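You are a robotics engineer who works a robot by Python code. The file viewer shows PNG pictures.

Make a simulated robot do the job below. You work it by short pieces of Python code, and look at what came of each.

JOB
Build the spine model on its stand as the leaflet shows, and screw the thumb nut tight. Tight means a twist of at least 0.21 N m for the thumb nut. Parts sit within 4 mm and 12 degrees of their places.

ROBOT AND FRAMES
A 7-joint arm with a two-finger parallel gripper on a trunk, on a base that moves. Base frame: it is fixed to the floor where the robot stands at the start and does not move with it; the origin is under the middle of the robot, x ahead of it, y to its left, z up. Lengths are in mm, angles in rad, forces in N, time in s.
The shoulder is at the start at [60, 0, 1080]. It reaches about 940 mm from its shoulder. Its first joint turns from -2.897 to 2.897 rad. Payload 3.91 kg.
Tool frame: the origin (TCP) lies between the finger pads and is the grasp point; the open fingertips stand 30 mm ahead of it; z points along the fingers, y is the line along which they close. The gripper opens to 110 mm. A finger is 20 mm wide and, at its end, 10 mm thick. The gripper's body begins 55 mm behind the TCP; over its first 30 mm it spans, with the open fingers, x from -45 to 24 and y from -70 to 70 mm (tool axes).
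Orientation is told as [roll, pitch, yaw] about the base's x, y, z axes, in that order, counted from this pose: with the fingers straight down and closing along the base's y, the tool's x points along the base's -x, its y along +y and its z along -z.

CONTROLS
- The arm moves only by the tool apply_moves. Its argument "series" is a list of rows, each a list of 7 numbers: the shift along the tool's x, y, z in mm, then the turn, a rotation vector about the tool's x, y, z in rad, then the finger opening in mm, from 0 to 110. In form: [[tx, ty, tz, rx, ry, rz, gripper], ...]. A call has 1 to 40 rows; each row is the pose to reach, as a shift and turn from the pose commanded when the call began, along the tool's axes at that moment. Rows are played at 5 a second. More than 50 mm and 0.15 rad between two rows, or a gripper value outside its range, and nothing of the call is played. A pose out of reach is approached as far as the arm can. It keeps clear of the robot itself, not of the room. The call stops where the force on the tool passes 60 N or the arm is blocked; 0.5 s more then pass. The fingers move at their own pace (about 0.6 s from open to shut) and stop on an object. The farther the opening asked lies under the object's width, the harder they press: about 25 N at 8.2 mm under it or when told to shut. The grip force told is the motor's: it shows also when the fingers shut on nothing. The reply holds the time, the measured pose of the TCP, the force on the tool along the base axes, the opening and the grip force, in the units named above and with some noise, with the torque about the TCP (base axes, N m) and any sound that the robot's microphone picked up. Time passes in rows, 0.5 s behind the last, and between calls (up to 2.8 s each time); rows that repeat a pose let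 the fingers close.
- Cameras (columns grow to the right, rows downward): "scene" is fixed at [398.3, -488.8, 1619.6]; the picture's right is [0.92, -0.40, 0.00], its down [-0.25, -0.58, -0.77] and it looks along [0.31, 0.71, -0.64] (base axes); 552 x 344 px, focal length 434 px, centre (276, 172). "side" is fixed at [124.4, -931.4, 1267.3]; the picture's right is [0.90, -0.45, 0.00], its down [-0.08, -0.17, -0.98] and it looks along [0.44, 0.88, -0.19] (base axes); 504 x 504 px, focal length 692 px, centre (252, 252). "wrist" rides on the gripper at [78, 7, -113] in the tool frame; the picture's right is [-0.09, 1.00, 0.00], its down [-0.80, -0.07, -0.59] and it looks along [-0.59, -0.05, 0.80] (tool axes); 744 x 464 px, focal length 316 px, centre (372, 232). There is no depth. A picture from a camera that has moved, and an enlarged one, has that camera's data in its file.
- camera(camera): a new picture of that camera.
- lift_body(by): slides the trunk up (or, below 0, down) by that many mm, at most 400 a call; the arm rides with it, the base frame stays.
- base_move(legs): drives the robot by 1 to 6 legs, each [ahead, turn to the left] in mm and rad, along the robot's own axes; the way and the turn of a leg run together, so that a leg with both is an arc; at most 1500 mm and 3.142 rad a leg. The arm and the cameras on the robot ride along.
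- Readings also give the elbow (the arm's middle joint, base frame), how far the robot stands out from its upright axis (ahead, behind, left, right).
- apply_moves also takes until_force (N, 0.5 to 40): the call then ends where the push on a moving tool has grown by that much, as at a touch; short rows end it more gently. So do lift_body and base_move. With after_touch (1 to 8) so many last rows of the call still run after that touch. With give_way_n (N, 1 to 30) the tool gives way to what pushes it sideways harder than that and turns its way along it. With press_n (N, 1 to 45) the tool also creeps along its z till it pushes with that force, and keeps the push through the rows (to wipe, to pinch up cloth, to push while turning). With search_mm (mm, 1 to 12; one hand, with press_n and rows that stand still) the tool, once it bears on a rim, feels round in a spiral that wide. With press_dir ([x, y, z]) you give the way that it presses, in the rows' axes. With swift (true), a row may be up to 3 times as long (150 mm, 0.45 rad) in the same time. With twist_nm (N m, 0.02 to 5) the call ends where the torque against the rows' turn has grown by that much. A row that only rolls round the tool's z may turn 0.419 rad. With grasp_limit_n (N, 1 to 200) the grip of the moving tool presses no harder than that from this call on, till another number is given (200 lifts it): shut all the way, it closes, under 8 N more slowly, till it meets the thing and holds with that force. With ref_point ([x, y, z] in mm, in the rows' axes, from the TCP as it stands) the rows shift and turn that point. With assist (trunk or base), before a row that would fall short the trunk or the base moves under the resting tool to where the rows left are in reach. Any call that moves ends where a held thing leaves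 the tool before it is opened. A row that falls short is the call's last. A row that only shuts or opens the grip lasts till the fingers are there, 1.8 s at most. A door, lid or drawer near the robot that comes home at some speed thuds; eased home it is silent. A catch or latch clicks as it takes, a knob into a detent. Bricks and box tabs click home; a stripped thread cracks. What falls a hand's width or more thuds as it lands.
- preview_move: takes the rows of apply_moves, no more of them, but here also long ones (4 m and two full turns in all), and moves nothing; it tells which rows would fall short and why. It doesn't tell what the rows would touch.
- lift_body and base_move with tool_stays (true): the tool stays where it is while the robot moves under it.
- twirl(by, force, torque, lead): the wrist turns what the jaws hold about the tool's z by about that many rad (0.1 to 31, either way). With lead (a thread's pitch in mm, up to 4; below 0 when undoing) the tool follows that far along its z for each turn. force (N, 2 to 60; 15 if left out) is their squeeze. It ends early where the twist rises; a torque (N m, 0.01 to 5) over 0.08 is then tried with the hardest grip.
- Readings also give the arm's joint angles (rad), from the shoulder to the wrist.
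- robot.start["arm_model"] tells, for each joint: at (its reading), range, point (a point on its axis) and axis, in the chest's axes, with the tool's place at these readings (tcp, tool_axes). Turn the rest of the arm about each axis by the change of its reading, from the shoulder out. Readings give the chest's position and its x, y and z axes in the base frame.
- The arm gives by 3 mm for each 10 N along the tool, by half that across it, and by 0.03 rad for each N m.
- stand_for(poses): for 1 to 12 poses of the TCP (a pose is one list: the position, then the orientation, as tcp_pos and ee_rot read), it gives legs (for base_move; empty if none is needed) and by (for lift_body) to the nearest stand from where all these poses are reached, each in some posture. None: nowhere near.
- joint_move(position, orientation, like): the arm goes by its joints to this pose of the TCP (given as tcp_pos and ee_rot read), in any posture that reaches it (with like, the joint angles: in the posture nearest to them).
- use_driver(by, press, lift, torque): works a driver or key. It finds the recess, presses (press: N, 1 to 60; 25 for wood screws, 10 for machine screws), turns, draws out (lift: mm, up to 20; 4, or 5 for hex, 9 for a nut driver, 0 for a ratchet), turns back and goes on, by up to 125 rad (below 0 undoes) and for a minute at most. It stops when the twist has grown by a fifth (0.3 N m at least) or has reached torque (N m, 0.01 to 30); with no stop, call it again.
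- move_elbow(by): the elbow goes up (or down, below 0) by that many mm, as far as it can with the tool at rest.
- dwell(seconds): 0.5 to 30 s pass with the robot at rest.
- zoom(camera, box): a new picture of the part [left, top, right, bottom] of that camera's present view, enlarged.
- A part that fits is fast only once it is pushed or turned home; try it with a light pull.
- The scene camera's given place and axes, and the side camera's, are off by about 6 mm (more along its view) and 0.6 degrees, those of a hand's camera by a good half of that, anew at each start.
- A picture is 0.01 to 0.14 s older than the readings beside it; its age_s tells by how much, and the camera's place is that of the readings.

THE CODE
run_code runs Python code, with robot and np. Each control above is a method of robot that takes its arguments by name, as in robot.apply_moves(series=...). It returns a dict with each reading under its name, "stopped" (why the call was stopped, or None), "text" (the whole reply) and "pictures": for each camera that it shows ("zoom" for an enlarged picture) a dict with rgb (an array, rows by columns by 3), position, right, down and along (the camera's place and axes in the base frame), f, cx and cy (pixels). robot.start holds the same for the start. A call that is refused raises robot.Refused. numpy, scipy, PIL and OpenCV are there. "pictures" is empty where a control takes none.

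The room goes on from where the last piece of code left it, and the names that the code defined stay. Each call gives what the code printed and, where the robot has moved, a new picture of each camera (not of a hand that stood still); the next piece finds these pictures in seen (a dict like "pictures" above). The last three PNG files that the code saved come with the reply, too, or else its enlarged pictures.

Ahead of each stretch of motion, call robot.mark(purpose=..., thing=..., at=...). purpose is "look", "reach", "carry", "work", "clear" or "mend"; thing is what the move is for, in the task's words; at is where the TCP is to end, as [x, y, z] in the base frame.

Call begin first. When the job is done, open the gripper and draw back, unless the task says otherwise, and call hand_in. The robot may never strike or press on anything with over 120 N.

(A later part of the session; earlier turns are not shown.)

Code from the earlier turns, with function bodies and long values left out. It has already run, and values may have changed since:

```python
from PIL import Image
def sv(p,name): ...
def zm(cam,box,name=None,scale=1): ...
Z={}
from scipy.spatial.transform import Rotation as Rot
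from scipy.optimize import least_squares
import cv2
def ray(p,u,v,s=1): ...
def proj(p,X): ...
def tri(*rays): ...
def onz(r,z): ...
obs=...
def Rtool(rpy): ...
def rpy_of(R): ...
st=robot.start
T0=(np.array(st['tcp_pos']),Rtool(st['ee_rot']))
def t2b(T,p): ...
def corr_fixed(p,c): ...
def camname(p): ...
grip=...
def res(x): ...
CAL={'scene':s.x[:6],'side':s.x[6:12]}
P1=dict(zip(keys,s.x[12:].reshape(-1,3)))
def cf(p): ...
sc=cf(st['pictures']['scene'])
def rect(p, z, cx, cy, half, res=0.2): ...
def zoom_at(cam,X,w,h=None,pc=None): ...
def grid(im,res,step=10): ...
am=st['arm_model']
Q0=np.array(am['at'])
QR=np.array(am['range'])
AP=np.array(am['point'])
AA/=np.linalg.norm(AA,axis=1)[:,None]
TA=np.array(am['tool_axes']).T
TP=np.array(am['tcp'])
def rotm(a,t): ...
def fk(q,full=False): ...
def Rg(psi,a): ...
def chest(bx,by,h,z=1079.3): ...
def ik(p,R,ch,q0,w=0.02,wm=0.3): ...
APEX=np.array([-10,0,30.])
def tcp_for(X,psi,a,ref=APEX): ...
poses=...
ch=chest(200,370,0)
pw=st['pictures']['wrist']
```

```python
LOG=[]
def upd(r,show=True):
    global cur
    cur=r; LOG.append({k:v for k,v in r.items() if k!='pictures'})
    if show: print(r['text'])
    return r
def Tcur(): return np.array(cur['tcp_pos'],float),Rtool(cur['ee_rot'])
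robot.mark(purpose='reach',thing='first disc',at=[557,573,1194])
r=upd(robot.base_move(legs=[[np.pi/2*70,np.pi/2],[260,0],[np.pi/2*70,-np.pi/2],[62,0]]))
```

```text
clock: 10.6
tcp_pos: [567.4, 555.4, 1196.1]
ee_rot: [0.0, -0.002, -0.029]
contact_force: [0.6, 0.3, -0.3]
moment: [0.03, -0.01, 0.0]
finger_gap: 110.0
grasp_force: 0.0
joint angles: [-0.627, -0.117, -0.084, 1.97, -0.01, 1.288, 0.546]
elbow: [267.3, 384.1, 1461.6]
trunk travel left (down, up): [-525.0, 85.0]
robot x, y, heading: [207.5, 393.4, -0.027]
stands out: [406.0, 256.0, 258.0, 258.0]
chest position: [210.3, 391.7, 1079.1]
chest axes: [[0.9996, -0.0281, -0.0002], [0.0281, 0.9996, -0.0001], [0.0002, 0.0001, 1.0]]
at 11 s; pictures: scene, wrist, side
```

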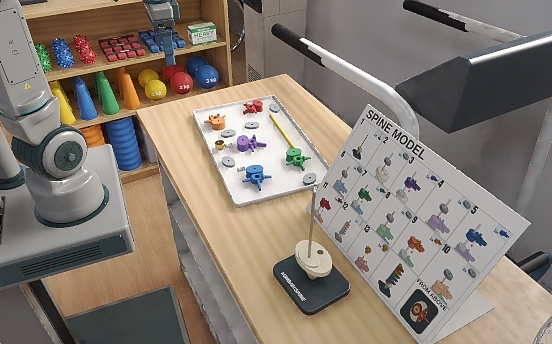

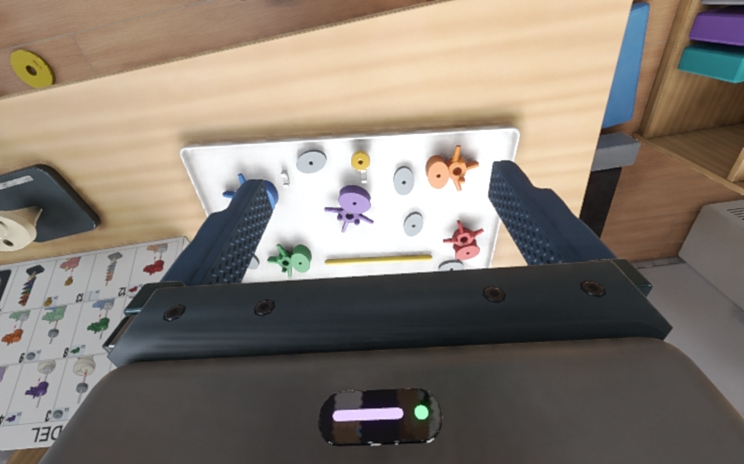

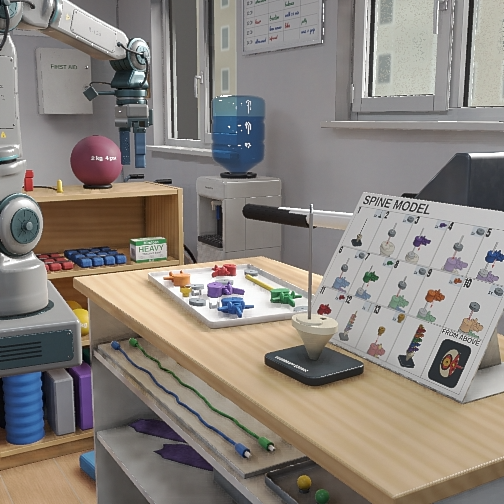

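```python
CAL['wrist']=np.zeros(6)
def full(cam): return robot.camera(camera=cam)['pictures'][cam]
def zoomX(cam,X,pf=None,k=6):
    pf=pf or full(cam); H,W=pf['rgb'].shape[:2]
    u,v=proj(cf(pf),X); w=W/k; h=H/k
    l=int(round(min(max(u-w/2,0),W-w))); t=int(round(min(max(v-h/2,0),H-h)))
    return zm(cam,[l,t,l+int(round(w)),t+int(round(h))])
def blob(p,uv,rad,search=2.0):
    # centre of the dark hole nearest uv; rad = expected radius in px
    im=np.asarray(p['rgb']).astype(np.float32).max(2)
    n=int(rad*(search+1.8))+3; u0,v0=int(uv[0]),int(uv[1])
    l,t=max(u0-n,0),max(v0-n,0); sub=im[t:v0+n,l:u0+n]
    if sub.size==0 or min(sub.shape)<5: return None
    g=cv2.GaussianBlur(sub,(0,0),rad*0.5)-cv2.GaussianBlur(sub,(0,0),rad*1.3)
    yy,xx=np.mgrid[:sub.shape[0],:sub.shape[1]]
    g[np.hypot(xx+l-uv[0],yy+t-uv[1])>rad*search]=1e9
    j,i=np.unravel_index(g.argmin(),g.shape)
    d=np.hypot(xx-i,yy-j)
    lo=np.median(sub[d<max(rad*0.35,1.1)]); hi=np.median(sub[(d>rad*1.35)&(d<rad*1.8)])
    S=4; big=cv2.resize(sub,None,fx=S,fy=S,interpolation=cv2.INTER_CUBIC)
    m=(big<lo+0.6*(hi-lo)).astype(np.uint8)
    nl,lab=cv2.connectedComponents(m); k=lab[j*S+S//2,i*S+S//2]
    if k==0: return None
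    cs,_=cv2.findContours((lab==k).astype(np.uint8),cv2.RETR_EXTERNAL,cv2.CHAIN_APPROX_NONE)
    c=cv2.convexHull(max(cs,key=len)); M=cv2.moments(c)
    if M['m00']<1 or M['m00']>np.pi*(rad*S*1.6)**2: return None
    return np.array([(M['m10']/M['m00']+.5)/S+l,(M['m01']/M['m00']+.5)/S+t]),np.sqrt(M['m00']/np.pi)/S
def tile(p,uv,half,marks=(),size=200):
    im=np.asarray(p['rgb']).astype(np.uint8); s=size/(2*half)
    M=np.array([[s,0,size/2-(uv[0]-.5)*s-.5],[0,s,size/2-(uv[1]-.5)*s-.5]])
    o=cv2.warpAffine(im,M,(size,size),flags=cv2.INTER_CUBIC)
    for m,col in marks:
        q=(np.asarray(m)-uv)*s+size/2; cv2.drawMarker(o,(int(q[0]),int(q[1])),col,cv2.MARKER_CROSS,9,1)
    return o
def sheet(ts,name,n=6):
    ts=list(ts)
    while len(ts)%n: ts.append(np.zeros_like(ts[0]))
    Image.fromarray(np.vstack([np.hstack(ts[i:i+n]) for i in range(0,len(ts),n)])).save(name)
def meta(p): return {k:v for k,v in p.items() if k!='rgb'}
OBS=[]   # (point name, view id, camera data, uv, sigma px)
PT=dict(P1)
def find(cam,names,view,search=2.0,pf=None):
    pf=pf or full(cam); out=[];ts=[]
    for k in names:
        uv0=proj(cf(pf),PT[k]); H,W=pf['rgb'].shape[:2]
        if not(5<uv0[0]<W-5 and 5<uv0[1]<H-5): continue
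        p=zoomX(cam,PT[k],pf); pc=cf(p); uv=proj(pc,PT[k]); dist=(PT[k]-pc['position'])@pc['along']
        rad=(6.5 if k.endswith('_c') or k=='sacr_hole' else 3.5)*p['f']/dist
        b=blob(p,uv,rad,search)
        t=tile(p,uv,rad*5,[(uv,(255,255,0))]+([(b[0],(0,255,0))] if b else []))
        cv2.putText(t,k,(3,14),0,0.5,(255,0,0),1); ts.append(t)
        if b: out.append((k,view,meta(p),b[0],0.7)); 
    return out,ts
holes=['purple','blue','green','orange','red','dA','dB','dC','dD','dE','nut','blue_c','green_c']
o1,t1=find('wrist',holes,'w1'); sheet(t1,'z1.png',7)
o2,t2=find('scene',holes+['sacr_hole'],'scene',1.0); sheet(t2,'z2.png',7)
o3,t3=find('side',holes+['sacr_hole'],'side',0.6); sheet(t3,'z3.png',7)
```

```text
at 11 s; pictures: z1.png, z2.png, z3.png
```

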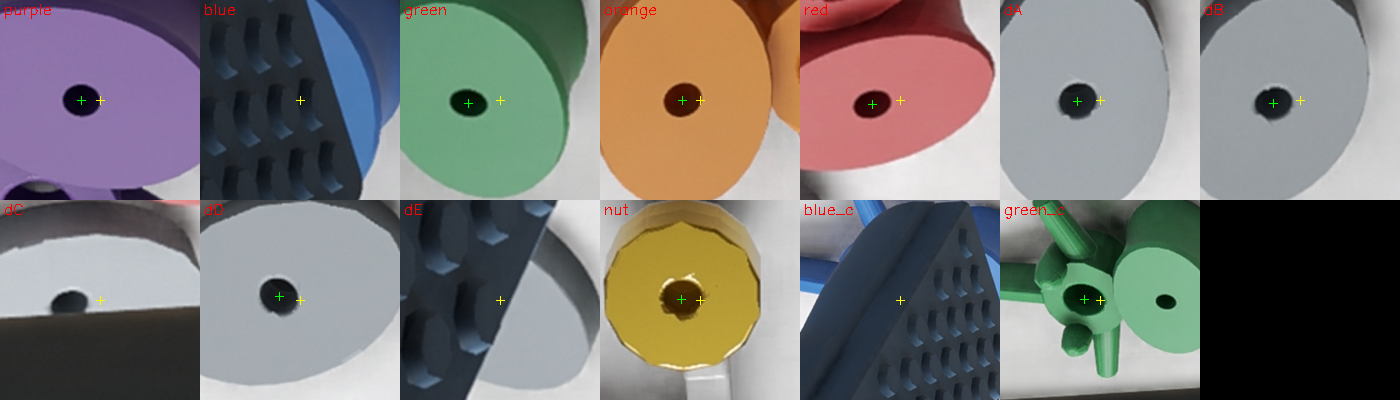

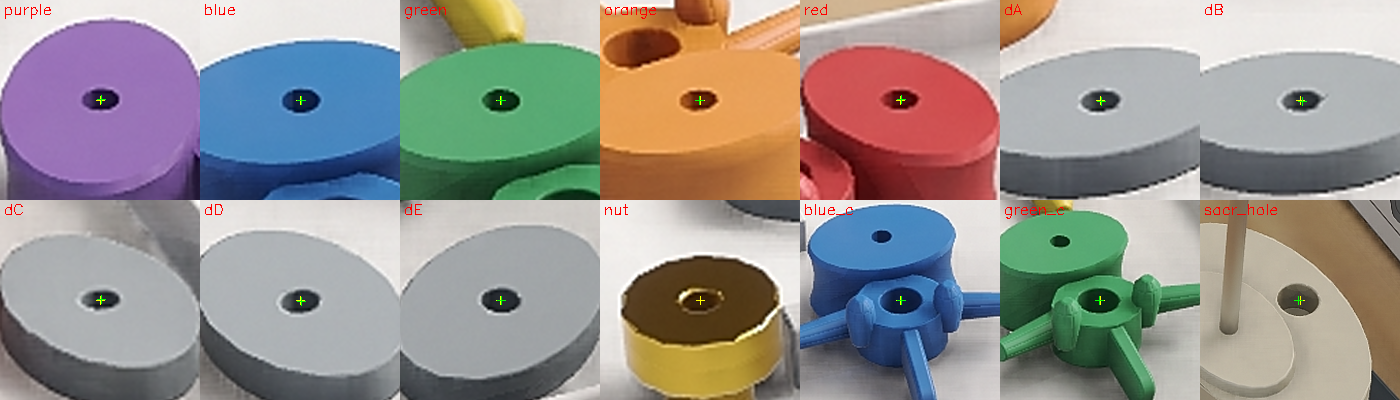

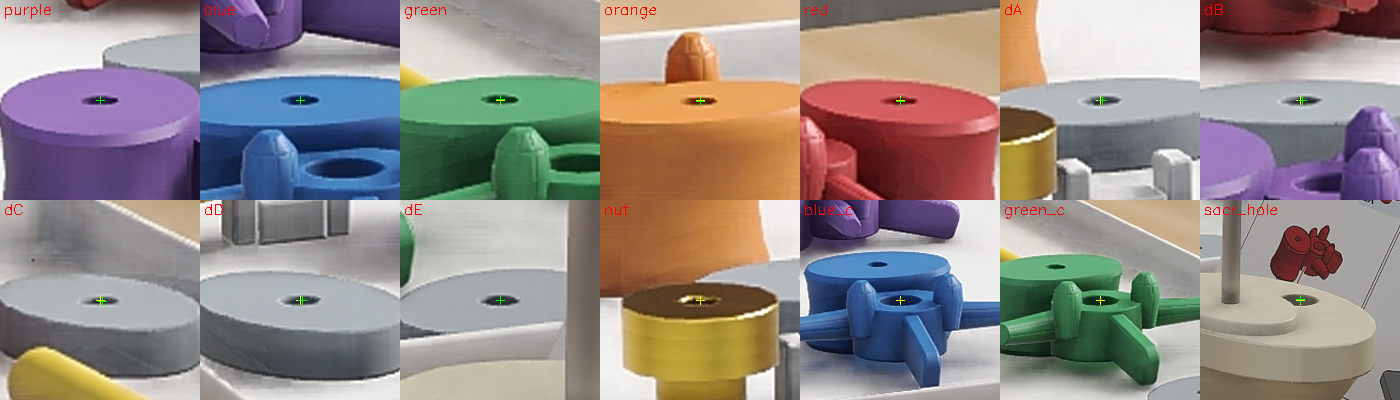

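```python
for k in ['tip','rodbase']:
    for z,u,v in obs[k]: OBS.append((k,camname(Z[z]),meta(Z[z]),np.array([u,v])/2,1.2))
OBS+=o1+[o for o in o2 if o[0] not in('nut',)]+[o for o in o3 if o[0] not in('nut',)]
for z,u,v in obs['nut']: OBS.append(('nut',camname(Z[z]),meta(Z[z]),np.array([u,v])/2,1.5))
FING=[('m',657,262,(1,-1)),('m',750,557,(-1,-1)),('n',385,238,(1,1)),('n',336,555,(-1,1))]
VIEWC={}
def BA(show=True):
    global CAL
    ks=sorted({o[0] for o in OBS}); vs=sorted({o[1] for o in OBS if o[1] not in('scene','side')})
    groups={}
    for o in OBS: groups.setdefault(o[1],[]).append(o)
    G=[]
    for v,os_ in groups.items():
        G.append((v,os_[0][2],np.array([ks.index(o[0]) for o in os_]),np.array([[o[2]['f'],o[2]['cx'],o[2]['cy']] for o in os_]),np.array([o[3] for o in os_]),np.array([o[4] for o in os_])))
    def un(x): return {'scene':x[:6],'side':x[6:12],'wrist':x[12:18]},x[18:21],x[21:21+6*len(vs)].reshape(-1,6),x[21+6*len(vs):].reshape(-1,3)
    def res(x,det=False):
        C,fg,V,X=un(x); r=[]; d={}
        for n,c in C.items():
            f=0.55 if n=='wrist' else 1
            r+=[c[:3]/np.array([4,4,8])/f,c[3:]/0.007/f]
        r+=[(fg-[9.7,55.8,29.8])/[0.4,1,0.4],(V/[.5,.5,.5,.0012,.0012,.0012]).ravel()]
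        for v,p,idx,K,uv,sg in G:
            q=corr_fixed(p,C[v] if v in C else C['wrist']+V[vs.index(v)])
            D=X[idx]-q['position']; z=D@q['along']
            e=np.stack([K[:,1]+K[:,0]*(D@q['right'])/z,K[:,2]+K[:,0]*(D@q['down'])/z],1)-uv
            r.append((e/sg[:,None]).ravel()); d[v]={ks[i]:tuple(e_.round(1)) for i,e_ in zip(idx,e)}
        for z,u,v,p in grip: r.append((proj(corr_fixed(Z[z],C[camname(Z[z])]),t2b(T0,p))*2-[u,v])/7)
        e=[(proj(corr_fixed(Z[z],C['wrist']),t2b(T0,fg*[s[0],s[1],1]))*1.5-[u,v]) for z,u,v,s in FING]; d['fing']=np.round(e); r.append(np.ravel(e)/6)
        r.append((X[ks.index('tip')]-X[ks.index('rodbase')])[:2]/0.3)
        for grp in (['dA','dB','dC','dD','dE'],['purple','blue','green','orange','red']):
            zz=X[[ks.index(k) for k in grp],2]; r.append((zz-zz.mean())/0.15)
        return d if det else np.concatenate(r)
    x0=np.concatenate([CAL['scene'],CAL['side'],CAL['wrist'],[9.7,55.8,29.8]]+[VIEWC.get(v,np.zeros(6)) for v in vs]+[PT[k] for k in ks])
    s=least_squares(res,x0,x_scale='jac',loss='soft_l1',f_scale=2)
    C,fg,V,X=un(s.x); CAL=C
    for v,c in zip(vs,V): VIEWC[v]=c
    sd=un(np.sqrt(np.diag(np.linalg.inv(s.jac.T@s.jac))))
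    for k,x in zip(ks,X): PT[k]=x
    if show:
        print('cost',round(s.cost,1),'n',len(s.fun)-len(s.x),'finger',fg.round(2))
        for n in C: print(n,C[n][:3].round(2),(C[n][3:]*1000).round(1),'sd',sd[0][n][:3].round(2),(sd[0][n][3:]*1000).round(1))
        for v,c in zip(vs,V): print(v,c[:3].round(2),(c[3:]*1000).round(1))
        for k,x,e in zip(ks,X,sd[3]): print(k,x.round(1),e.round(1))
        d=res(s.x,True)
        for v in d: print(v,d[v] if v=='fing' else {k:(float(a),float(b)) for k,(a,b) in d[v].items() if max(abs(a),abs(b))>1.2})
BA()
from scipy.interpolate import PchipInterpolator, CubicSpline
def path(wps,ref=APEX,vmax=38,wmax=0.135,ease=3,corner=0.35):
    # wps: rows of (x,y,z,psi,a,grip) for the point ref; returns poses on a rounded, eased path
    W=np.array(wps,float)
    for _ in range(4):
        if len(W)<3: break
        N=[W[0]]
        for i in range(len(W)-1):
            a,b=W[i],W[i+1]; c=corner if _==0 else 0.25
            if i>0: N.append(a+(b-a)*c)
            if i<len(W)-2: N.append(b+(a-b)*c)
        N.append(W[-1]); W=np.array(N)
    D=np.vstack([np.linspace(W[i],W[i+1],12,endpoint=False) for i in range(len(W)-1)]+[W[-1:]])
    Ps=[tcp_for(d[:3],d[3],d[4],ref) for d in D]
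    ds=[max(np.linalg.norm(Ps[i+1][0]-Ps[i][0])/vmax,np.linalg.norm(Rot.from_matrix(Ps[i][1].T@Ps[i+1][1]).as_rotvec())/wmax,1e-6) for i in range(len(D)-1)]
    S=np.concatenate([[0],np.cumsum(ds)])
    n=1
    while True:
        w=np.array([min(1,(i+1)/(ease),(n-i)/(ease+0.5)) for i in range(n)])
        if w.sum()>=S[-1]: break
        n+=1
    s=np.cumsum(w)/w.sum()*S[-1]
    out=np.stack([np.interp(s,S,D[:,j]) for j in range(6)],1)
    return [(*tcp_for(d[:3],d[3],d[4],ref),d[5]) for d in out]
def rows_of(ps,T=None):
    p0,R0_=T or Tcur()
    return [[*map(float,R0_.T@(p-p0)),*map(float,Rot.from_matrix(R0_.T@R).as_rotvec()),float(np.clip(g,0,110))] for p,R,g in ps]
def CH(): return np.array(cur['chest position']),np.array(cur['chest axes']).T
def simq(ps,q=None,every=3):
    q=np.array(cur['joint angles']) if q is None else q
    for i,(p,R,g) in enumerate(ps):
        q,e=ik(p,R,CH(),q,w=0.3,wm=0.3)
        if i%every==0 or i==len(ps)-1: print(i,q.round(2),round(e,1))
    return q
T=Tcur(); a0=t2b(T,APEX); psi0=np.degrees(cur['ee_rot'][2])-180
X=PT['dB']
ps=path([(*a0,psi0,0,110),(700,600,1080,-95,15,75),(X[0],X[1],940,-15,45,44)])
print(len(ps)); simq(ps)
print(robot.preview_move(series=rows_of(ps))['text'])
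```

```text
cost 9.8 n 64 finger [ 9.66 55.87 29.84]
scene [-2.88 -5.9   0.16] [ 1.6 12.4  5.4] sd [1.98 1.24 2.97] [1.5 1.5 1.9]
side [-1.69 -0.1  -3.06] [-1.8 -1.3 -1.7] sd [2.14 0.9  4.56] [0.8 1.6 1.3]
wrist [-3.4   1.02  3.19] [ 1.6  2.1 -2.1] sd [0.59 0.59 1.26] [2.3 3.2 1.6]
w1 [ 0.05 -0.11  0.01] [0.3 0.4 0. ]
blue [720.3 367.5 890. ] [1.2 1.2 1.4]
blue_c [690.4 273.2 944.7] [8.97280402e+13 2.31750639e+14 2.07891347e+14]
dA [720.8 583.5 873. ] [1.1 1.2 1.4]
dB [803.9 595.3 873. ] [1.3 1.4 1.5]
dC [911.5 662.4 873. ] [1.5 1.7 1.5]
dD [673.8 449.6 873. ] [1.  1.1 1.4]
dE [848.5 290.7 873. ] [1.5 1.5 1.4]
green [850.2 392.5 890. ] [1.4 1.4 1.4]
green_c [850.8 364.4 885.1] [1.4 1.4 1.5]
nut [674.4 523.2 887.3] [1.  1.1 1.4]
orange [706.9 632.8 890. ] [1.1 1.3 1.4]
purple [739.1 505.3 890. ] [1.1 1.2 1.4]
red [859.8 684.7 890. ] [1.6 1.7 1.5]
rodbase [688.5  -2.  947.9] [1.4 1.4 1.3]
sacr_hole [716.8   1.6 943.8] [1.3 1.5 1.2]
tip [ 688.5   -1.9 1136.3] [1.4 1.4 0.7]
scene {}
side {}
w1 {}
fing [[-1.  1.]
 [ 1.  2.]
 [-1. -1.]
 [-0. -1.]]
25
0 [-0.63 -0.1  -0.09  1.96 -0.01  1.29  0.5 ] 0.0
3 [-0.62  0.02 -0.11  1.89  0.01  1.3   0.11] 0.0
6 [-0.59  0.16 -0.09  1.79 -0.03  1.33 -0.28] 0.0
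9 [-0.58  0.29 -0.05  1.69 -0.12  1.34 -0.6 ] 0.0
12 [-0.59  0.4  -0.01  1.64 -0.28  1.3  -0.88] 0.0
15 [-0.61  0.46  0.01  1.66 -0.47  1.18 -1.1 ] 0.0
18 [-0.65  0.49  0.01  1.77 -0.72  0.96 -1.22] 0.0
21 [-0.7   0.52 -0.08  1.93 -1.11  0.65 -1.15] 0.0
24 [-0.74  0.55 -0.17  2.02 -1.54  0.48 -0.89] 0.0
every row is in reach
at 11 s; pictures: scene, wrist, side
```

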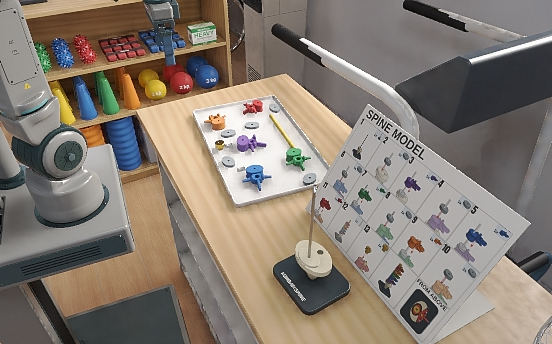

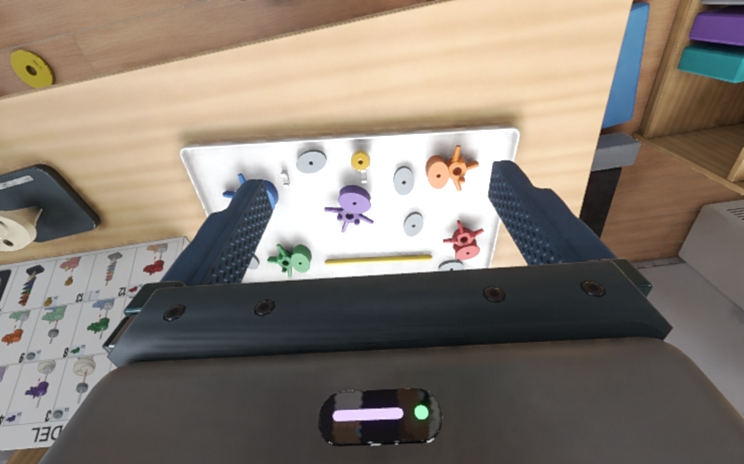

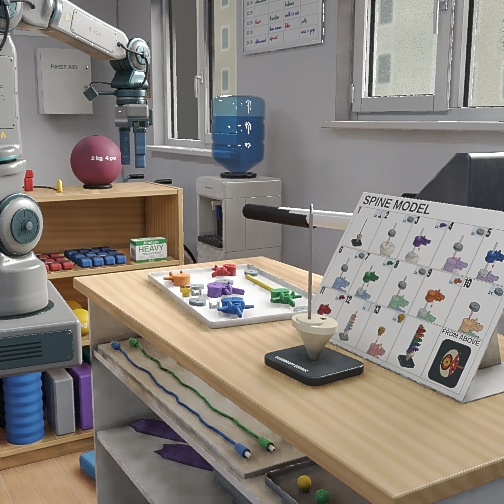

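```python
OBS=[o for o in OBS if o[0]!='blue_c']; PT['blue_c']=PT['blue']+P1['blue_c']-P1['blue']
def go(ps,show=True,**kw):
    r=upd(robot.apply_moves(series=rows_of(ps),**kw),False)
    T=Tcur(); p,R,g=ps[-1]
    if show: print('stopped',r['stopped'],'| t',r['clock'],'tcp',r['tcp_pos'],'err',(T[0]-p).round(1),(Rot.from_matrix(T[1]@R.T).as_rotvec()*1000).round(0),'F',r['contact_force'],'M',r['moment'],'gap',r['finger_gap'],r['grasp_force'],'q',r['joint angles'],'chest',r['chest position'][2])
    extra=[l for l in r['text'].split('\n') if l.split(':')[0] not in ('clock','tcp_pos','ee_rot','contact_force','moment','finger_gap','grasp_force','joint angles','elbow','trunk travel left (down, up)','robot x, y, heading','stands out','chest position','chest axes')]
    if extra: print(extra)
    return r
X=PT['dB']
ps=path([(*a0,psi0,0,110),(700,600,1080,-95,15,75),(X[0],X[1],925,-15,45,44)])
robot.mark(purpose='reach',thing='first disc',at=list(map(float,tcp_for((X[0],X[1],865),-15,45)[0])))
r=go(ps)
o4,t4=find('wrist',holes,'w2'); sheet(t4,'z1.png',7)
```

```text
stopped None | t 16.0 tcp [789.9, 600.0, 952.6] err [-0.3  1.  -0.7] [-1.  4.  7.] F [0.2, 0.7, 0.0] M [0.02, 0.02, 0.01] gap 44.5 0.2 q [-0.794, 0.595, -0.236, 2.019, -1.602, 0.438, -0.801] chest 1080.3
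["joints allow a turn about the tool's z of: [3.84, -2.269]"]
at 16 s; pictures: scene, wrist, side, z1.png
```

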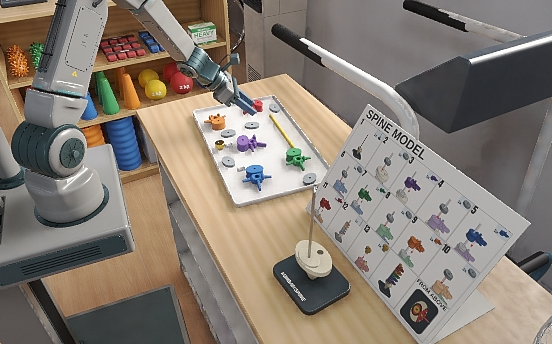

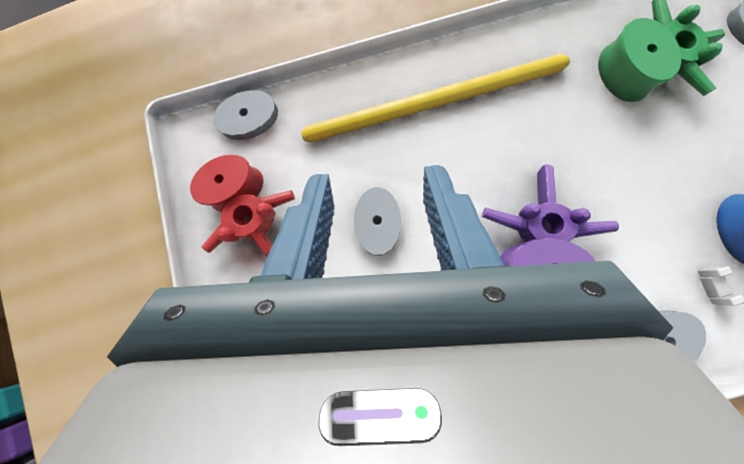

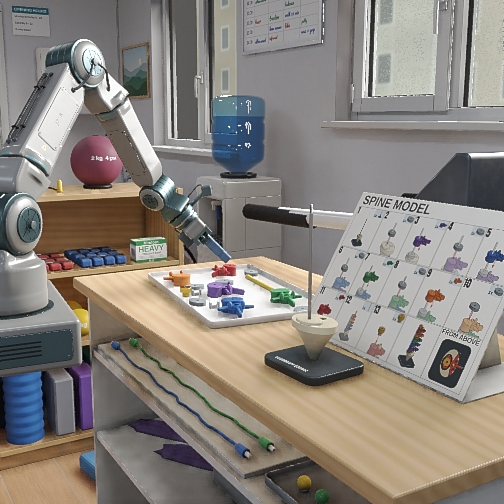

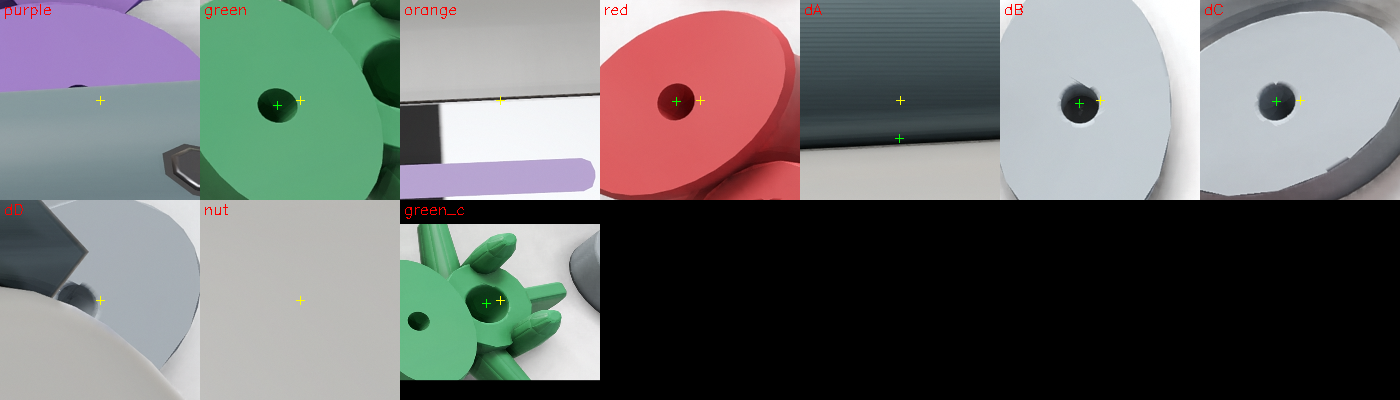

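```python
OBS+=[o for o in o4 if o[0] in('green','red','dB','dC','green_c')]
BA()
pw2=full('wrist'); W2=dict(full=pw2)
def ell(p,X,half=32,res=0.1,tol=14,ring=(6,11),chroma=False):
    # outline of the flat top face round X, in the plane of X
    im=rect(cf(p),X[2],X[0],X[1],half,res); n=im.shape[0]
    lab=cv2.cvtColor(cv2.GaussianBlur(im,(0,0),1.5),cv2.COLOR_RGB2LAB).astype(np.float32)
    pts=[]
    for th in np.radians(np.arange(0,360,3)):
        rr=np.arange(11,29,res); d=np.array([np.cos(th),np.sin(th)])
        xs=n/2-.5-rr*d[1]/res; ys=n/2-.5-rr*d[0]/res
        prof=cv2.remap(lab,xs[None].astype(np.float32),ys[None].astype(np.float32),cv2.INTER_LINEAR)[0]
        dd=np.linalg.norm(prof-np.median(prof[:20],0),axis=1); j=np.argmax(dd>tol)
        if j>0: pts.append(rr[j]*d)
    pts=np.array(pts)
    def f(v):
        c,s=np.cos(v[4]),np.sin(v[4]); q=pts-v[:2]; a=q@[c,s]; b=q@[-s,c]
        return (np.hypot(a/v[2],b/v[3])-1)*20
    best=min((least_squares(f,[0,0,23.5,16,t0],loss='cauchy',f_scale=0.15) for t0 in (0,.8,1.6,2.4)),key=lambda s:s.cost)
    v=best.x
    if v[3]>v[2]: v[2],v[3]=v[3],v[2]; v[4]+=np.pi/2
    im=im.copy()
    for q in pts: cv2.circle(im,(int(n/2-q[1]/res),int(n/2-q[0]/res)),2,(255,0,0),-1)
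    return dict(c=(X[:2]+v[:2]).round(2),a=round(v[2],2),b=round(v[3],2),ang=round((np.degrees(v[4])+90)%180-90,1),inl=int((np.abs(best.fun)<.25).sum())),im
ims=[]
for k in ['dB','dC','red']:
    p=zoomX('wrist',PT[k],pw2,k=4); e,im=ell(p,PT[k]); print(k,e,PT[k].round(2)); ims.append(cv2.resize(im,(400,400)))
for k in ['dA','dD','dE']:
    p=zoomX('scene',PT[k]); e,im=ell(p,PT[k]); print(k,e,PT[k].round(2)); ims.append(cv2.resize(im,(400,400)))
sheet(ims,'z1.png',3)
p=zoomX('side',PT['dD'],k=12); pc=cf(p); im=cv2.resize(np.asarray(p['rgb']).astype(np.uint8),None,fx=2,fy=2,interpolation=cv2.INTER_CUBIC)
th=np.linspace(0,2*np.pi,60); an=np.radians(100)
E=np.stack([23.5*np.cos(th)*np.cos(an)-16*np.sin(th)*np.sin(an),23.5*np.cos(th)*np.sin(an)+16*np.sin(th)*np.cos(an),0*th],1)
for dz,col in((0,(255,0,0)),(-9,(0,255,0)),(-10,(0,0,255))):
    for q in proj(pc,PT['dD']+E+[0,0,dz])*2: cv2.circle(im,(int(q[0]),int(q[1])),1,col,-1)
Image.fromarray(im).save('z2.png')
```

```text
cost 13.2 n 75 finger [ 9.66 55.84 29.91]
scene [-3.69 -5.68  1.59] [ 2.9 12.8  3.8] sd [1.66 1.3  2.19] [1.3 1.3 1.6]
side [-1.57  0.03 -1.34] [-1.5 -1.8 -2.2] sd [1.89 1.04 2.9 ] [0.9 1.2 1.2]
wrist [-4.09  0.83  3.34] [ 0.8  6.5 -2.5] sd [0.35 0.46 0.94] [1.8 1.6 1.4]
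w1 [ 0.42 -0.15 -0.31] [0.3 1.4 0.2]
w2 [ 0.45 -0.22  0.27] [ 0.2  0.3 -0.3]
blue [720.8 369.6 889.9] [0.6 0.8 0.9]
dA [721.2 585.8 872.9] [0.6 0.5 0.9]
dB [804.4 598.1 872.9] [0.7 0.6 0.9]
dC [912.1 665.3 872.9] [0.8 0.6 0.9]
dD [674.4 451.8 872.8] [0.5 0.5 0.9]
dE [849.2 293.1 872.8] [0.9 0.9 0.9]
green [851.  395.1 889.9] [0.7 0.6 0.9]
green_c [851.5 367.1 884.9] [0.7 0.7 0.9]
nut [674.8 525.3 887.2] [0.6 0.5 0.9]
orange [707.3 635.1 889.9] [0.6 0.5 0.9]
purple [739.6 507.6 889.9] [0.6 0.5 0.9]
red [860.6 687.8 889.9] [0.8 0.6 0.9]
rodbase [ 6.888e+02 -5.000e-01  9.479e+02] [1.  1.2 1. ]
sacr_hole [717.3   3.4 943.8] [1.  1.2 0.9]
tip [ 6.8880e+02 -4.0000e-01  1.1362e+03] [1.  1.2 0.7]
scene {}
side {}
w1 {}
w2 {}
fing [[-2.  0.]
 [-1.  1.]
 [-2.  1.]
 [-2.  0.]]
dB {'c': array([804.32, 598.71]), 'a': np.float64(23.13), 'b': np.float64(16.04), 'ang': np.float64(-17.4), 'inl': 91} [804.43 598.08 872.85]
dC {'c': array([912.17, 666.  ]), 'a': np.float64(23.31), 'b': np.float64(15.8), 'ang': np.float64(-87.9), 'inl': 104} [912.13 665.35 872.85]
red {'c': array([860.62, 688.37]), 'a': np.float64(20.74), 'b': np.float64(14.39), 'ang': np.float64(-75.7), 'inl': 113} [860.64 687.77 889.9 ]
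dA {'c': array([720.98, 585.73]), 'a': np.float64(23.2), 'b': np.float64(15.91), 'ang': np.float64(-4.3), 'inl': 74} [721.24 585.79 872.85]
dD {'c': array([674.08, 451.65]), 'a': np.float64(23.45), 'b': np.float64(15.64), 'ang': np.float64(-74.5), 'inl': 85} [674.37 451.8  872.84]
dE {'c': array([849.31, 293.17]), 'a': np.float64(23.02), 'b': np.float64(15.96), 'ang': np.float64(28.9), 'inl': 90} [849.22 293.11 872.83]
at 16 s; pictures: z1.png, z2.png
```

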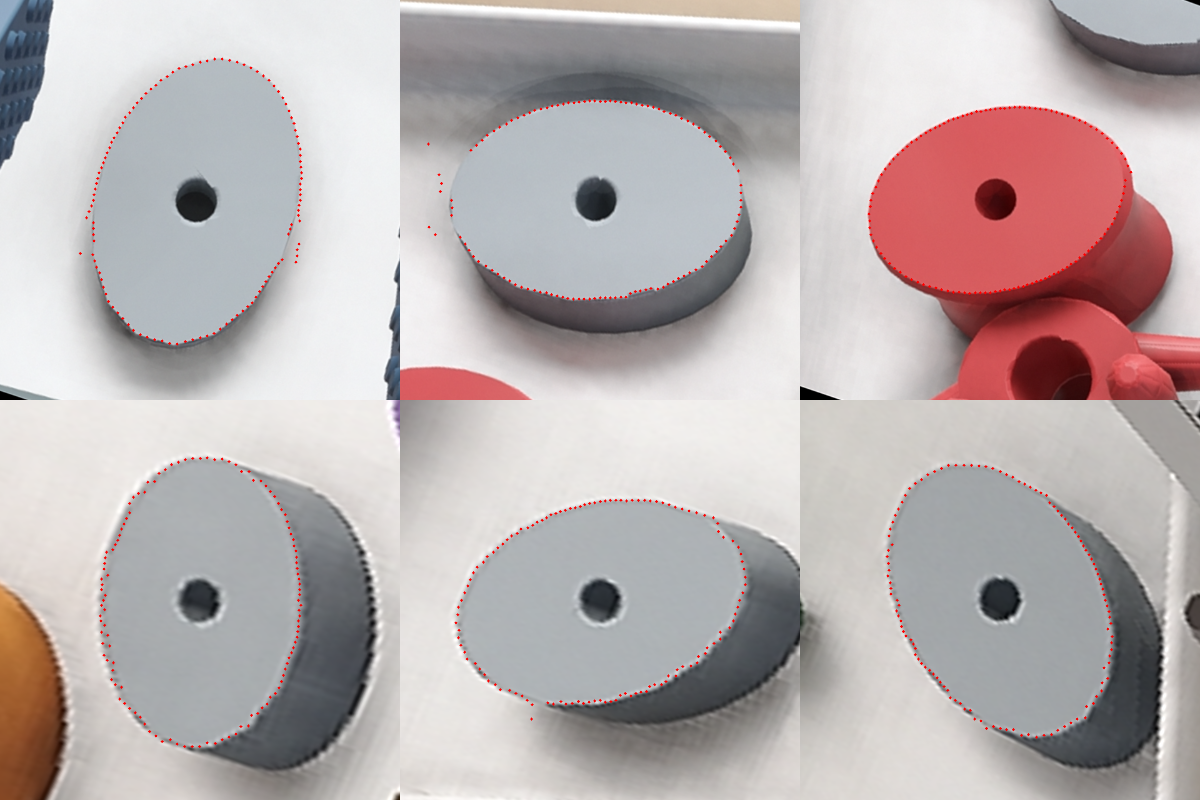

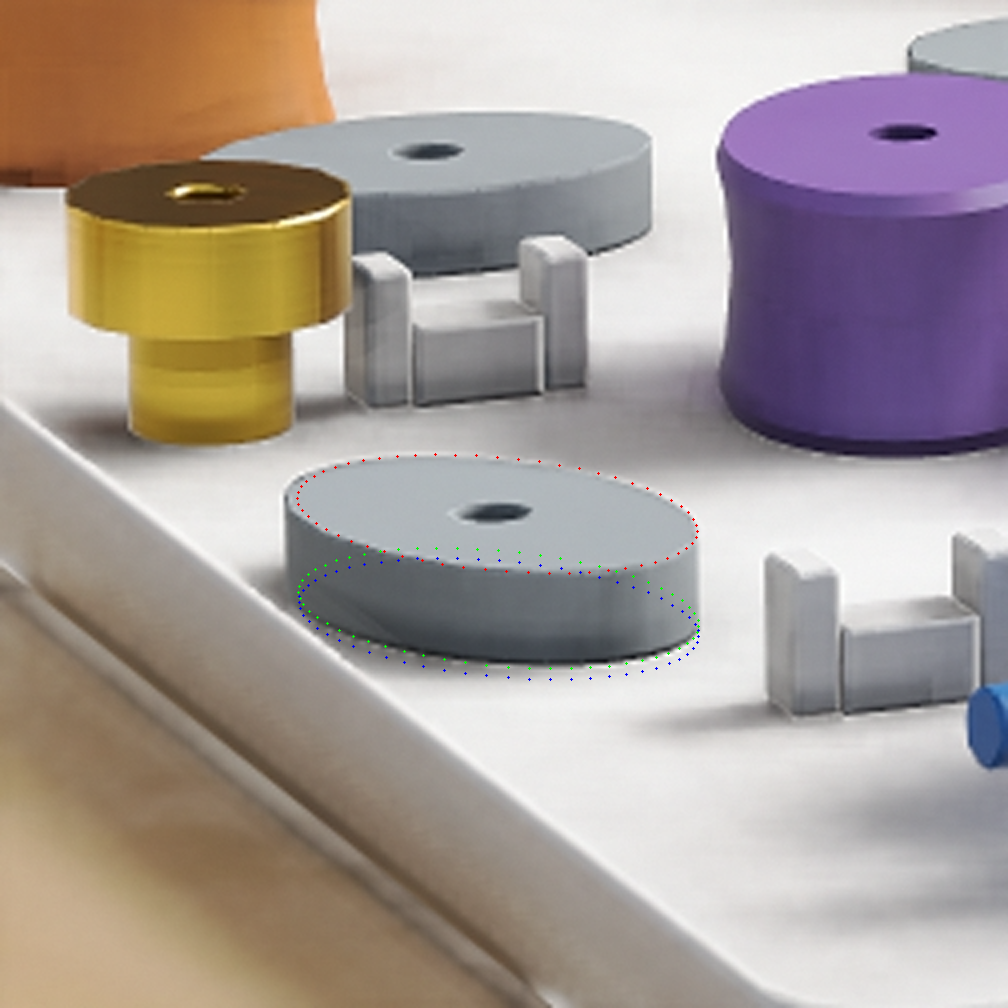

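```python
def here(ref=APEX):
    p,R=Tcur(); z=R[:,2]; y=R[:,1]
    psi=np.degrees(np.arctan2(y[0],-y[1])); f=np.array([np.cos(np.radians(psi)),np.sin(np.radians(psi)),0])
    a=np.degrees(np.arctan2(z@f,-z[2]))
    return np.array([*(p+R@ref),psi,a,cur['finger_gap']])
print(here())
FLOOR=864.1
h=here(); h[5]=44
tgt=(804.4,598.4,FLOOR+1.4,-17.4,45,44)
ps=path([h,(tgt[0],tgt[1],895,-17.4,45,44),tgt],vmax=20)
r=go(ps,until_force=3)
o5,t5=find('wrist',['dB','dC','red','green'],'w3'); sheet(t5,'z1.png',4)
p=zoomX('side',PT['dB'],k=8); sv(p,'z2.png')
```

```text
[803.47764563 596.4025863  924.26793065 -14.59362215  44.80549339
  44.5       ]
stopped None | t 18.7 tcp [789.8, 601.2, 893.1] err [-1.1 -1.4 -0.7] [ 3. -2. -4.] F [-0.2, 1.3, 0.4] M [-0.03, -0.03, 0.01] gap 44.5 0.0 q [-0.798, 0.737, -0.225, 1.991, -1.731, 0.468, -0.564] chest 1080.3
["joints allow a turn about the tool's z of: [3.665, -3.84]"]
at 19 s; pictures: scene, wrist, side, z1.png, z2.png
```

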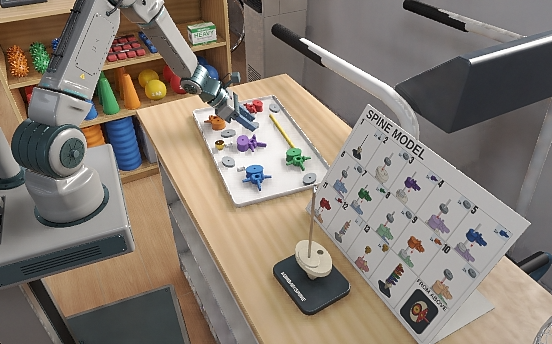

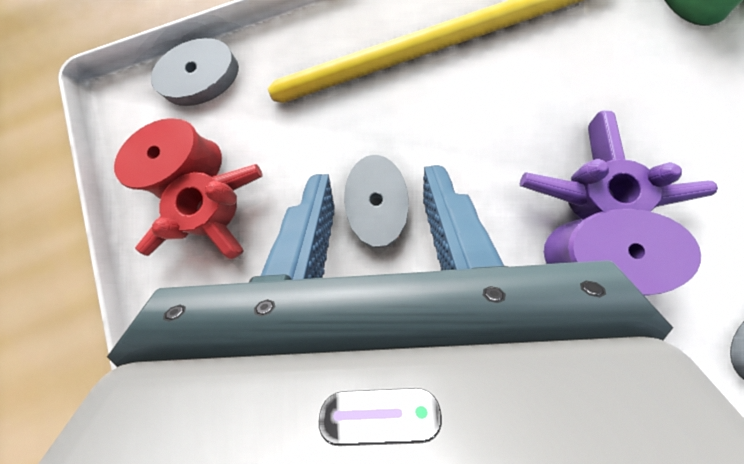

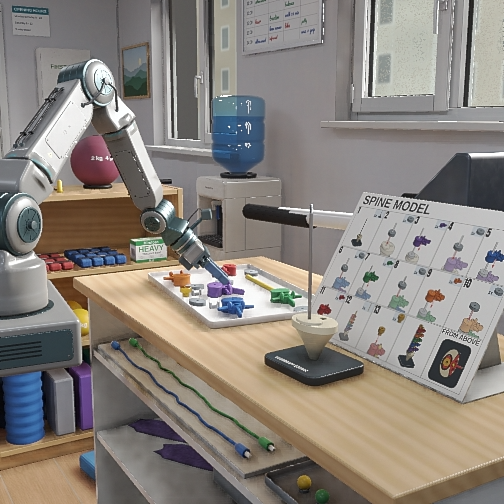

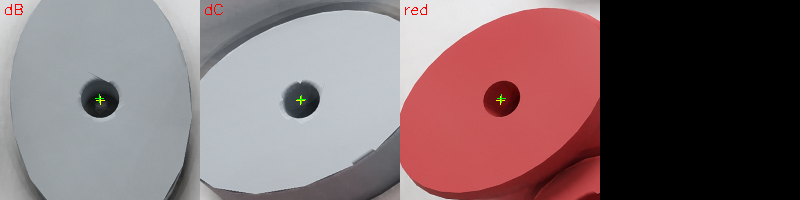

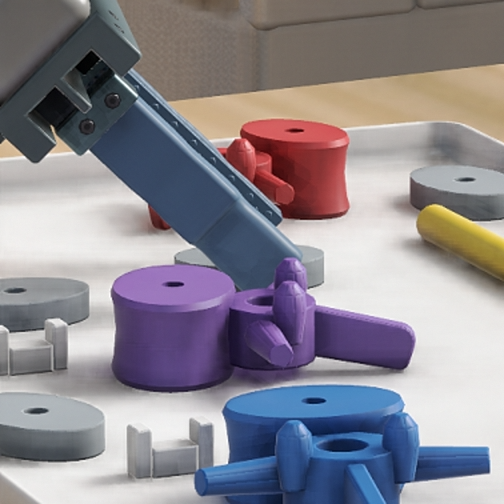

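```python
o5b,_=find('wrist',['purple'],'w3')
OBS+=o5+o5b; BA(False)
pw3=full('wrist')
def canal(k,pf,cam='wrist'):
    # heading of a vertebra from its body hole to its canal
    p=zoomX(cam,PT[k],pf,k=3); e,im=ell(p,PT[k]); pc=cf(p)
    b0=blob(p,proj(pc,PT[k]),3.5*p['f']/((PT[k]-pc['position'])@pc['along']))
    H=onz(ray(pc,*b0[0]),PT[k][2])
    an=np.radians(GUESS[k]); Xc=H+[28.3*np.cos(an),28.3*np.sin(an),-5]
    p=zoomX(cam,Xc,pf); pc=cf(p); uv=proj(pc,Xc); rad=6.5*p['f']/((Xc-pc['position'])@pc['along'])
    b=blob(p,uv,rad,0.8)
    C=onz(ray(pc,*b[0]),Xc[2]) if b else Xc*np.nan
    print(k,e,'hole',H.round(1),'canal',C.round(1),'dist',np.linalg.norm((C-H)[:2]).round(1),'heading',np.degrees(np.arctan2(*(C-H)[1::-1])).round(1))
    return tile(p,uv,rad*2.5,[(b[0],(255,255,0))] if b else [],300)
GUESS=dict(purple=-28,blue=-99,green=-88,orange=92,red=-166)
sheet([canal('purple',pw3),canal('red',pw3)],'z1.png',2)
robot.mark(purpose='reach',thing='first disc',at=cur['tcp_pos'])
r=upd(robot.apply_moves(series=[[0,0,0,0,0,0,0]],grasp_limit_n=15),False); print(r['text'])
p=zoomX('wrist',PT['dB'],k=4); sv(p,'z2.png')
for k in PT: print(k,PT[k].round(1))
```

```text
purple {'c': array([740.47, 508.61]), 'a': np.float64(25.67), 'b': np.float64(17.58), 'ang': np.float64(64.5), 'inl': 83} hole [740.3 507.8 889.7] canal [765.9 496.  884.7] dist 28.1 heading -24.7
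red {'c': array([860.89, 687.74]), 'a': np.float64(20.72), 'b': np.float64(14.36), 'ang': np.float64(-75.9), 'inl': 114} hole [861.  687.8 889.8] canal [834.1 680.7 884.8] dist 27.8 heading -165.4
clock: 19.9
tcp_pos: [790.4, 601.3, 892.9]
ee_rot: [-0.003, 0.786, 2.832]
contact_force: [1.0, -0.5, 0.9]
mean force: [0.0, 0.17, 0.2]
moment: [0.02, 0.02, -0.02]
finger_gap: 30.8
grasp_force: 14.9
joint angles: [-0.798, 0.738, -0.225, 1.988, -1.728, 0.466, -0.567]
elbow: [481.3, 580.7, 1336.3]
joints allow a turn about the tool's z of: [3.665, -3.84]
trunk travel left (down, up): [-525.0, 85.0]
robot x, y, heading: [207.5, 393.4, -0.027]
stands out: [609.0, 256.0, 327.0, 258.0]
chest position: [209.5, 393.0, 1080.3]
chest axes: [[0.9996, -0.0283, -0.0001], [0.0283, 0.9996, -0.0002], [0.0001, 0.0002, 1.0]]
orange [707.4 635.2 889.7]
red [860.9 687.9 889.8]
purple [739.9 507.6 889.7]
blue [721.  369.4 889.7]
green [851.2 394.9 889.8]
nut [674.9 525.3 887.1]
dA [721.4 585.8 872.7]
dB [804.5 598.  872.7]
dC [912.4 665.5 872.7]
dD [674.4 451.7 872.7]
dE [849.5 292.8 872.7]
blue_c [715.7 339.8 885.1]
green_c [851.7 366.8 884.8]
tip [ 6.8900e+02 -8.0000e-01  1.1362e+03]
rodbase [ 6.890e+02 -9.000e-01  9.478e+02]
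sacr_hole [717.6   2.9 943.6]
at 20 s; pictures: scene, wrist, side, z1.png, z2.png
```

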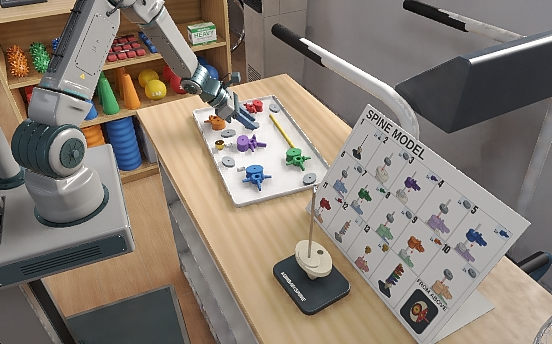

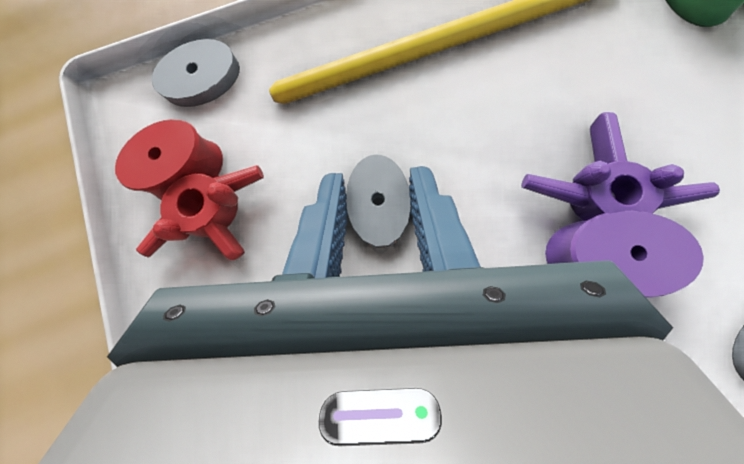

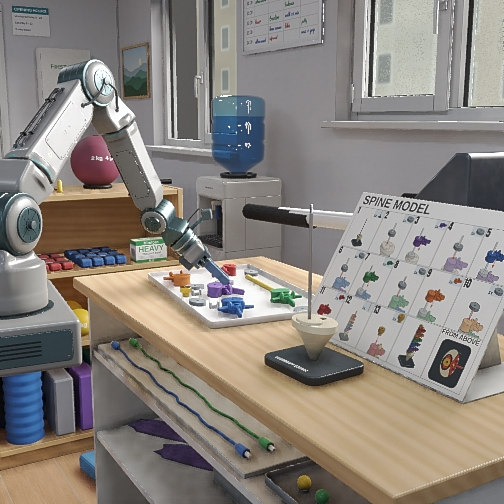

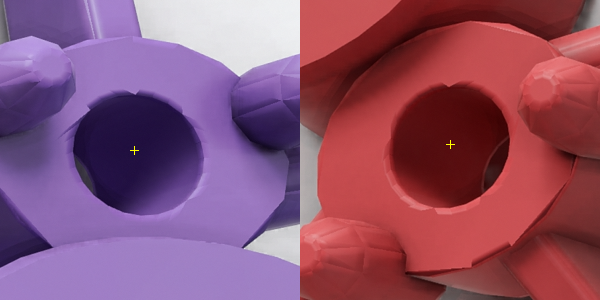

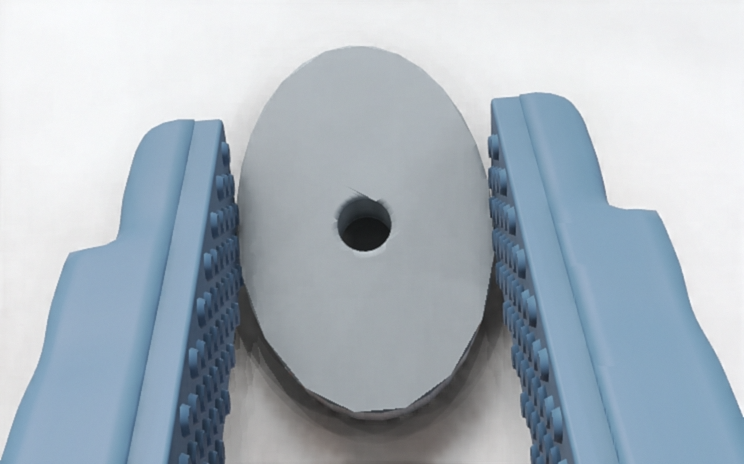

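```python
def b2t(T,X): return (np.asarray(X)-T[0])@T[1]
def inhand(Xg,z,pf=None,k=6,search=1.5):
    p=zoomX('wrist',Xg,pf,k); pc=cf(p); uv=proj(pc,Xg); rad=3.5*p['f']/((Xg-pc['position'])@pc['along'])
    b=blob(p,uv,rad,search); X=onz(ray(pc,*b[0]),z)
    return X,tile(p,uv,rad*4,[(uv,(255,255,0)),(b[0],(0,255,0))],300),p
# tool pose that belongs to a wrist picture (free of the separate reading noise)
def camT(p):
    Rm=np.stack([p['right'],p['down'],p['along']],1); U,_,Vt=np.linalg.svd(Rm); return np.array(p['position'],float),U@Vt
pf=full('wrist'); c=camT(pf); T=Tcur()
print('mount',b2t(T,c[0]).round(2),(T[1].T@c[1]).round(4)); c0=camT(st['pictures']['wrist']); print('mount0',b2t(T0,c0[0]).round(2))
X,t,p=inhand(PT['dB'],PT['dB'][2],pf); HT=b2t(T,X); UP=T[1].T@[0,0,1]; print(X,HT,UP,here())
h=here(); h[5]=0
TIP=PT['tip'].copy(); PSI0=7.6
an=np.radians(PSI0-90); f=np.array([np.cos(an),np.sin(an),0])
e=TIP-30*f+[0,0,12]
ps=path([h,(h[0],h[1],960,h[3],45,0),(730,330,1150,-60,45,0),(*e,PSI0-90,45,0)])
print(len(ps)); simq(ps); print(robot.preview_move(series=rows_of(ps))['text'])
robot.mark(purpose='carry',thing='first disc',at=list(map(float,tcp_for((689,-1,949),PSI0-90,45)[0])))
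r=go(ps)
p=zoomX('wrist',TIP+10*np.array([0,1,0]),k=4); sv(p,'z1.png'); print(proj(cf(p),TIP))
p=zoomX('side',TIP+[0,10,10],k=8); sv(p,'z2.png'); print(proj(cf(p),TIP))
p=zoomX('scene',TIP+[0,10,10],k=6); sv(p,'z3.png'); print(proj(cf(p),TIP))
```

```text
mount [  78.52    5.39 -111.17] [[-8.830e-02 -7.997e-01 -5.938e-01]
 [ 9.961e-01 -7.110e-02 -5.230e-02]
 [-3.000e-04 -5.961e-01  8.029e-01]]
mount0 [  79.02    7.01 -112.93]
[805.93997258 598.45011791 872.73134587] [-3.19667354 -1.94415444 25.34538868] [ 0.70753222 -0.00212004 -0.70667791] [803.91332688 597.07187059 864.62434053 -17.61673641  45.03467599
  30.8       ]
21
0 [-0.8   0.71 -0.23  1.99 -1.69  0.47 -0.62] 0.0
3 [-0.74  0.49 -0.2   2.04 -1.36  0.55 -0.99] 0.0
6 [-0.66  0.28 -0.2   2.07 -1.11  0.7  -1.21] 0.0
9 [-0.57  0.14 -0.27  2.08 -0.99  0.83 -1.32] 0.0
12 [-0.45  0.08 -0.37  2.06 -0.94  0.88 -1.43] 0.0
15 [-0.3   0.09 -0.49  1.99 -0.89  0.84 -1.55] 0.0
18 [-0.12  0.2  -0.58  1.88 -0.78  0.75 -1.7 ] 0.0
20 [-0.06  0.24 -0.59  1.83 -0.74  0.73 -1.75] 0.0
every row is in reach
stopped None | t 24.6 tcp [681.7, 42.8, 1179.9] err [-1.5 -0.1  3.4] [-1.  1. -2.] F [0.5, 0.0, 0.4] M [0.02, 0.04, 0.02] gap 30.8 14.4 q [-0.08, 0.239, -0.621, 1.831, -0.726, 0.733, -1.765] chest 1080.0
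["joints allow a turn about the tool's z of: [6.283, -1.222]"]
[377.12572224 165.67813499]
[276.56644564 310.95905433]
[291.64033828 218.36140532]
at 25 s; pictures: scene, wrist, side, z1.png, z2.png, z3.png
```

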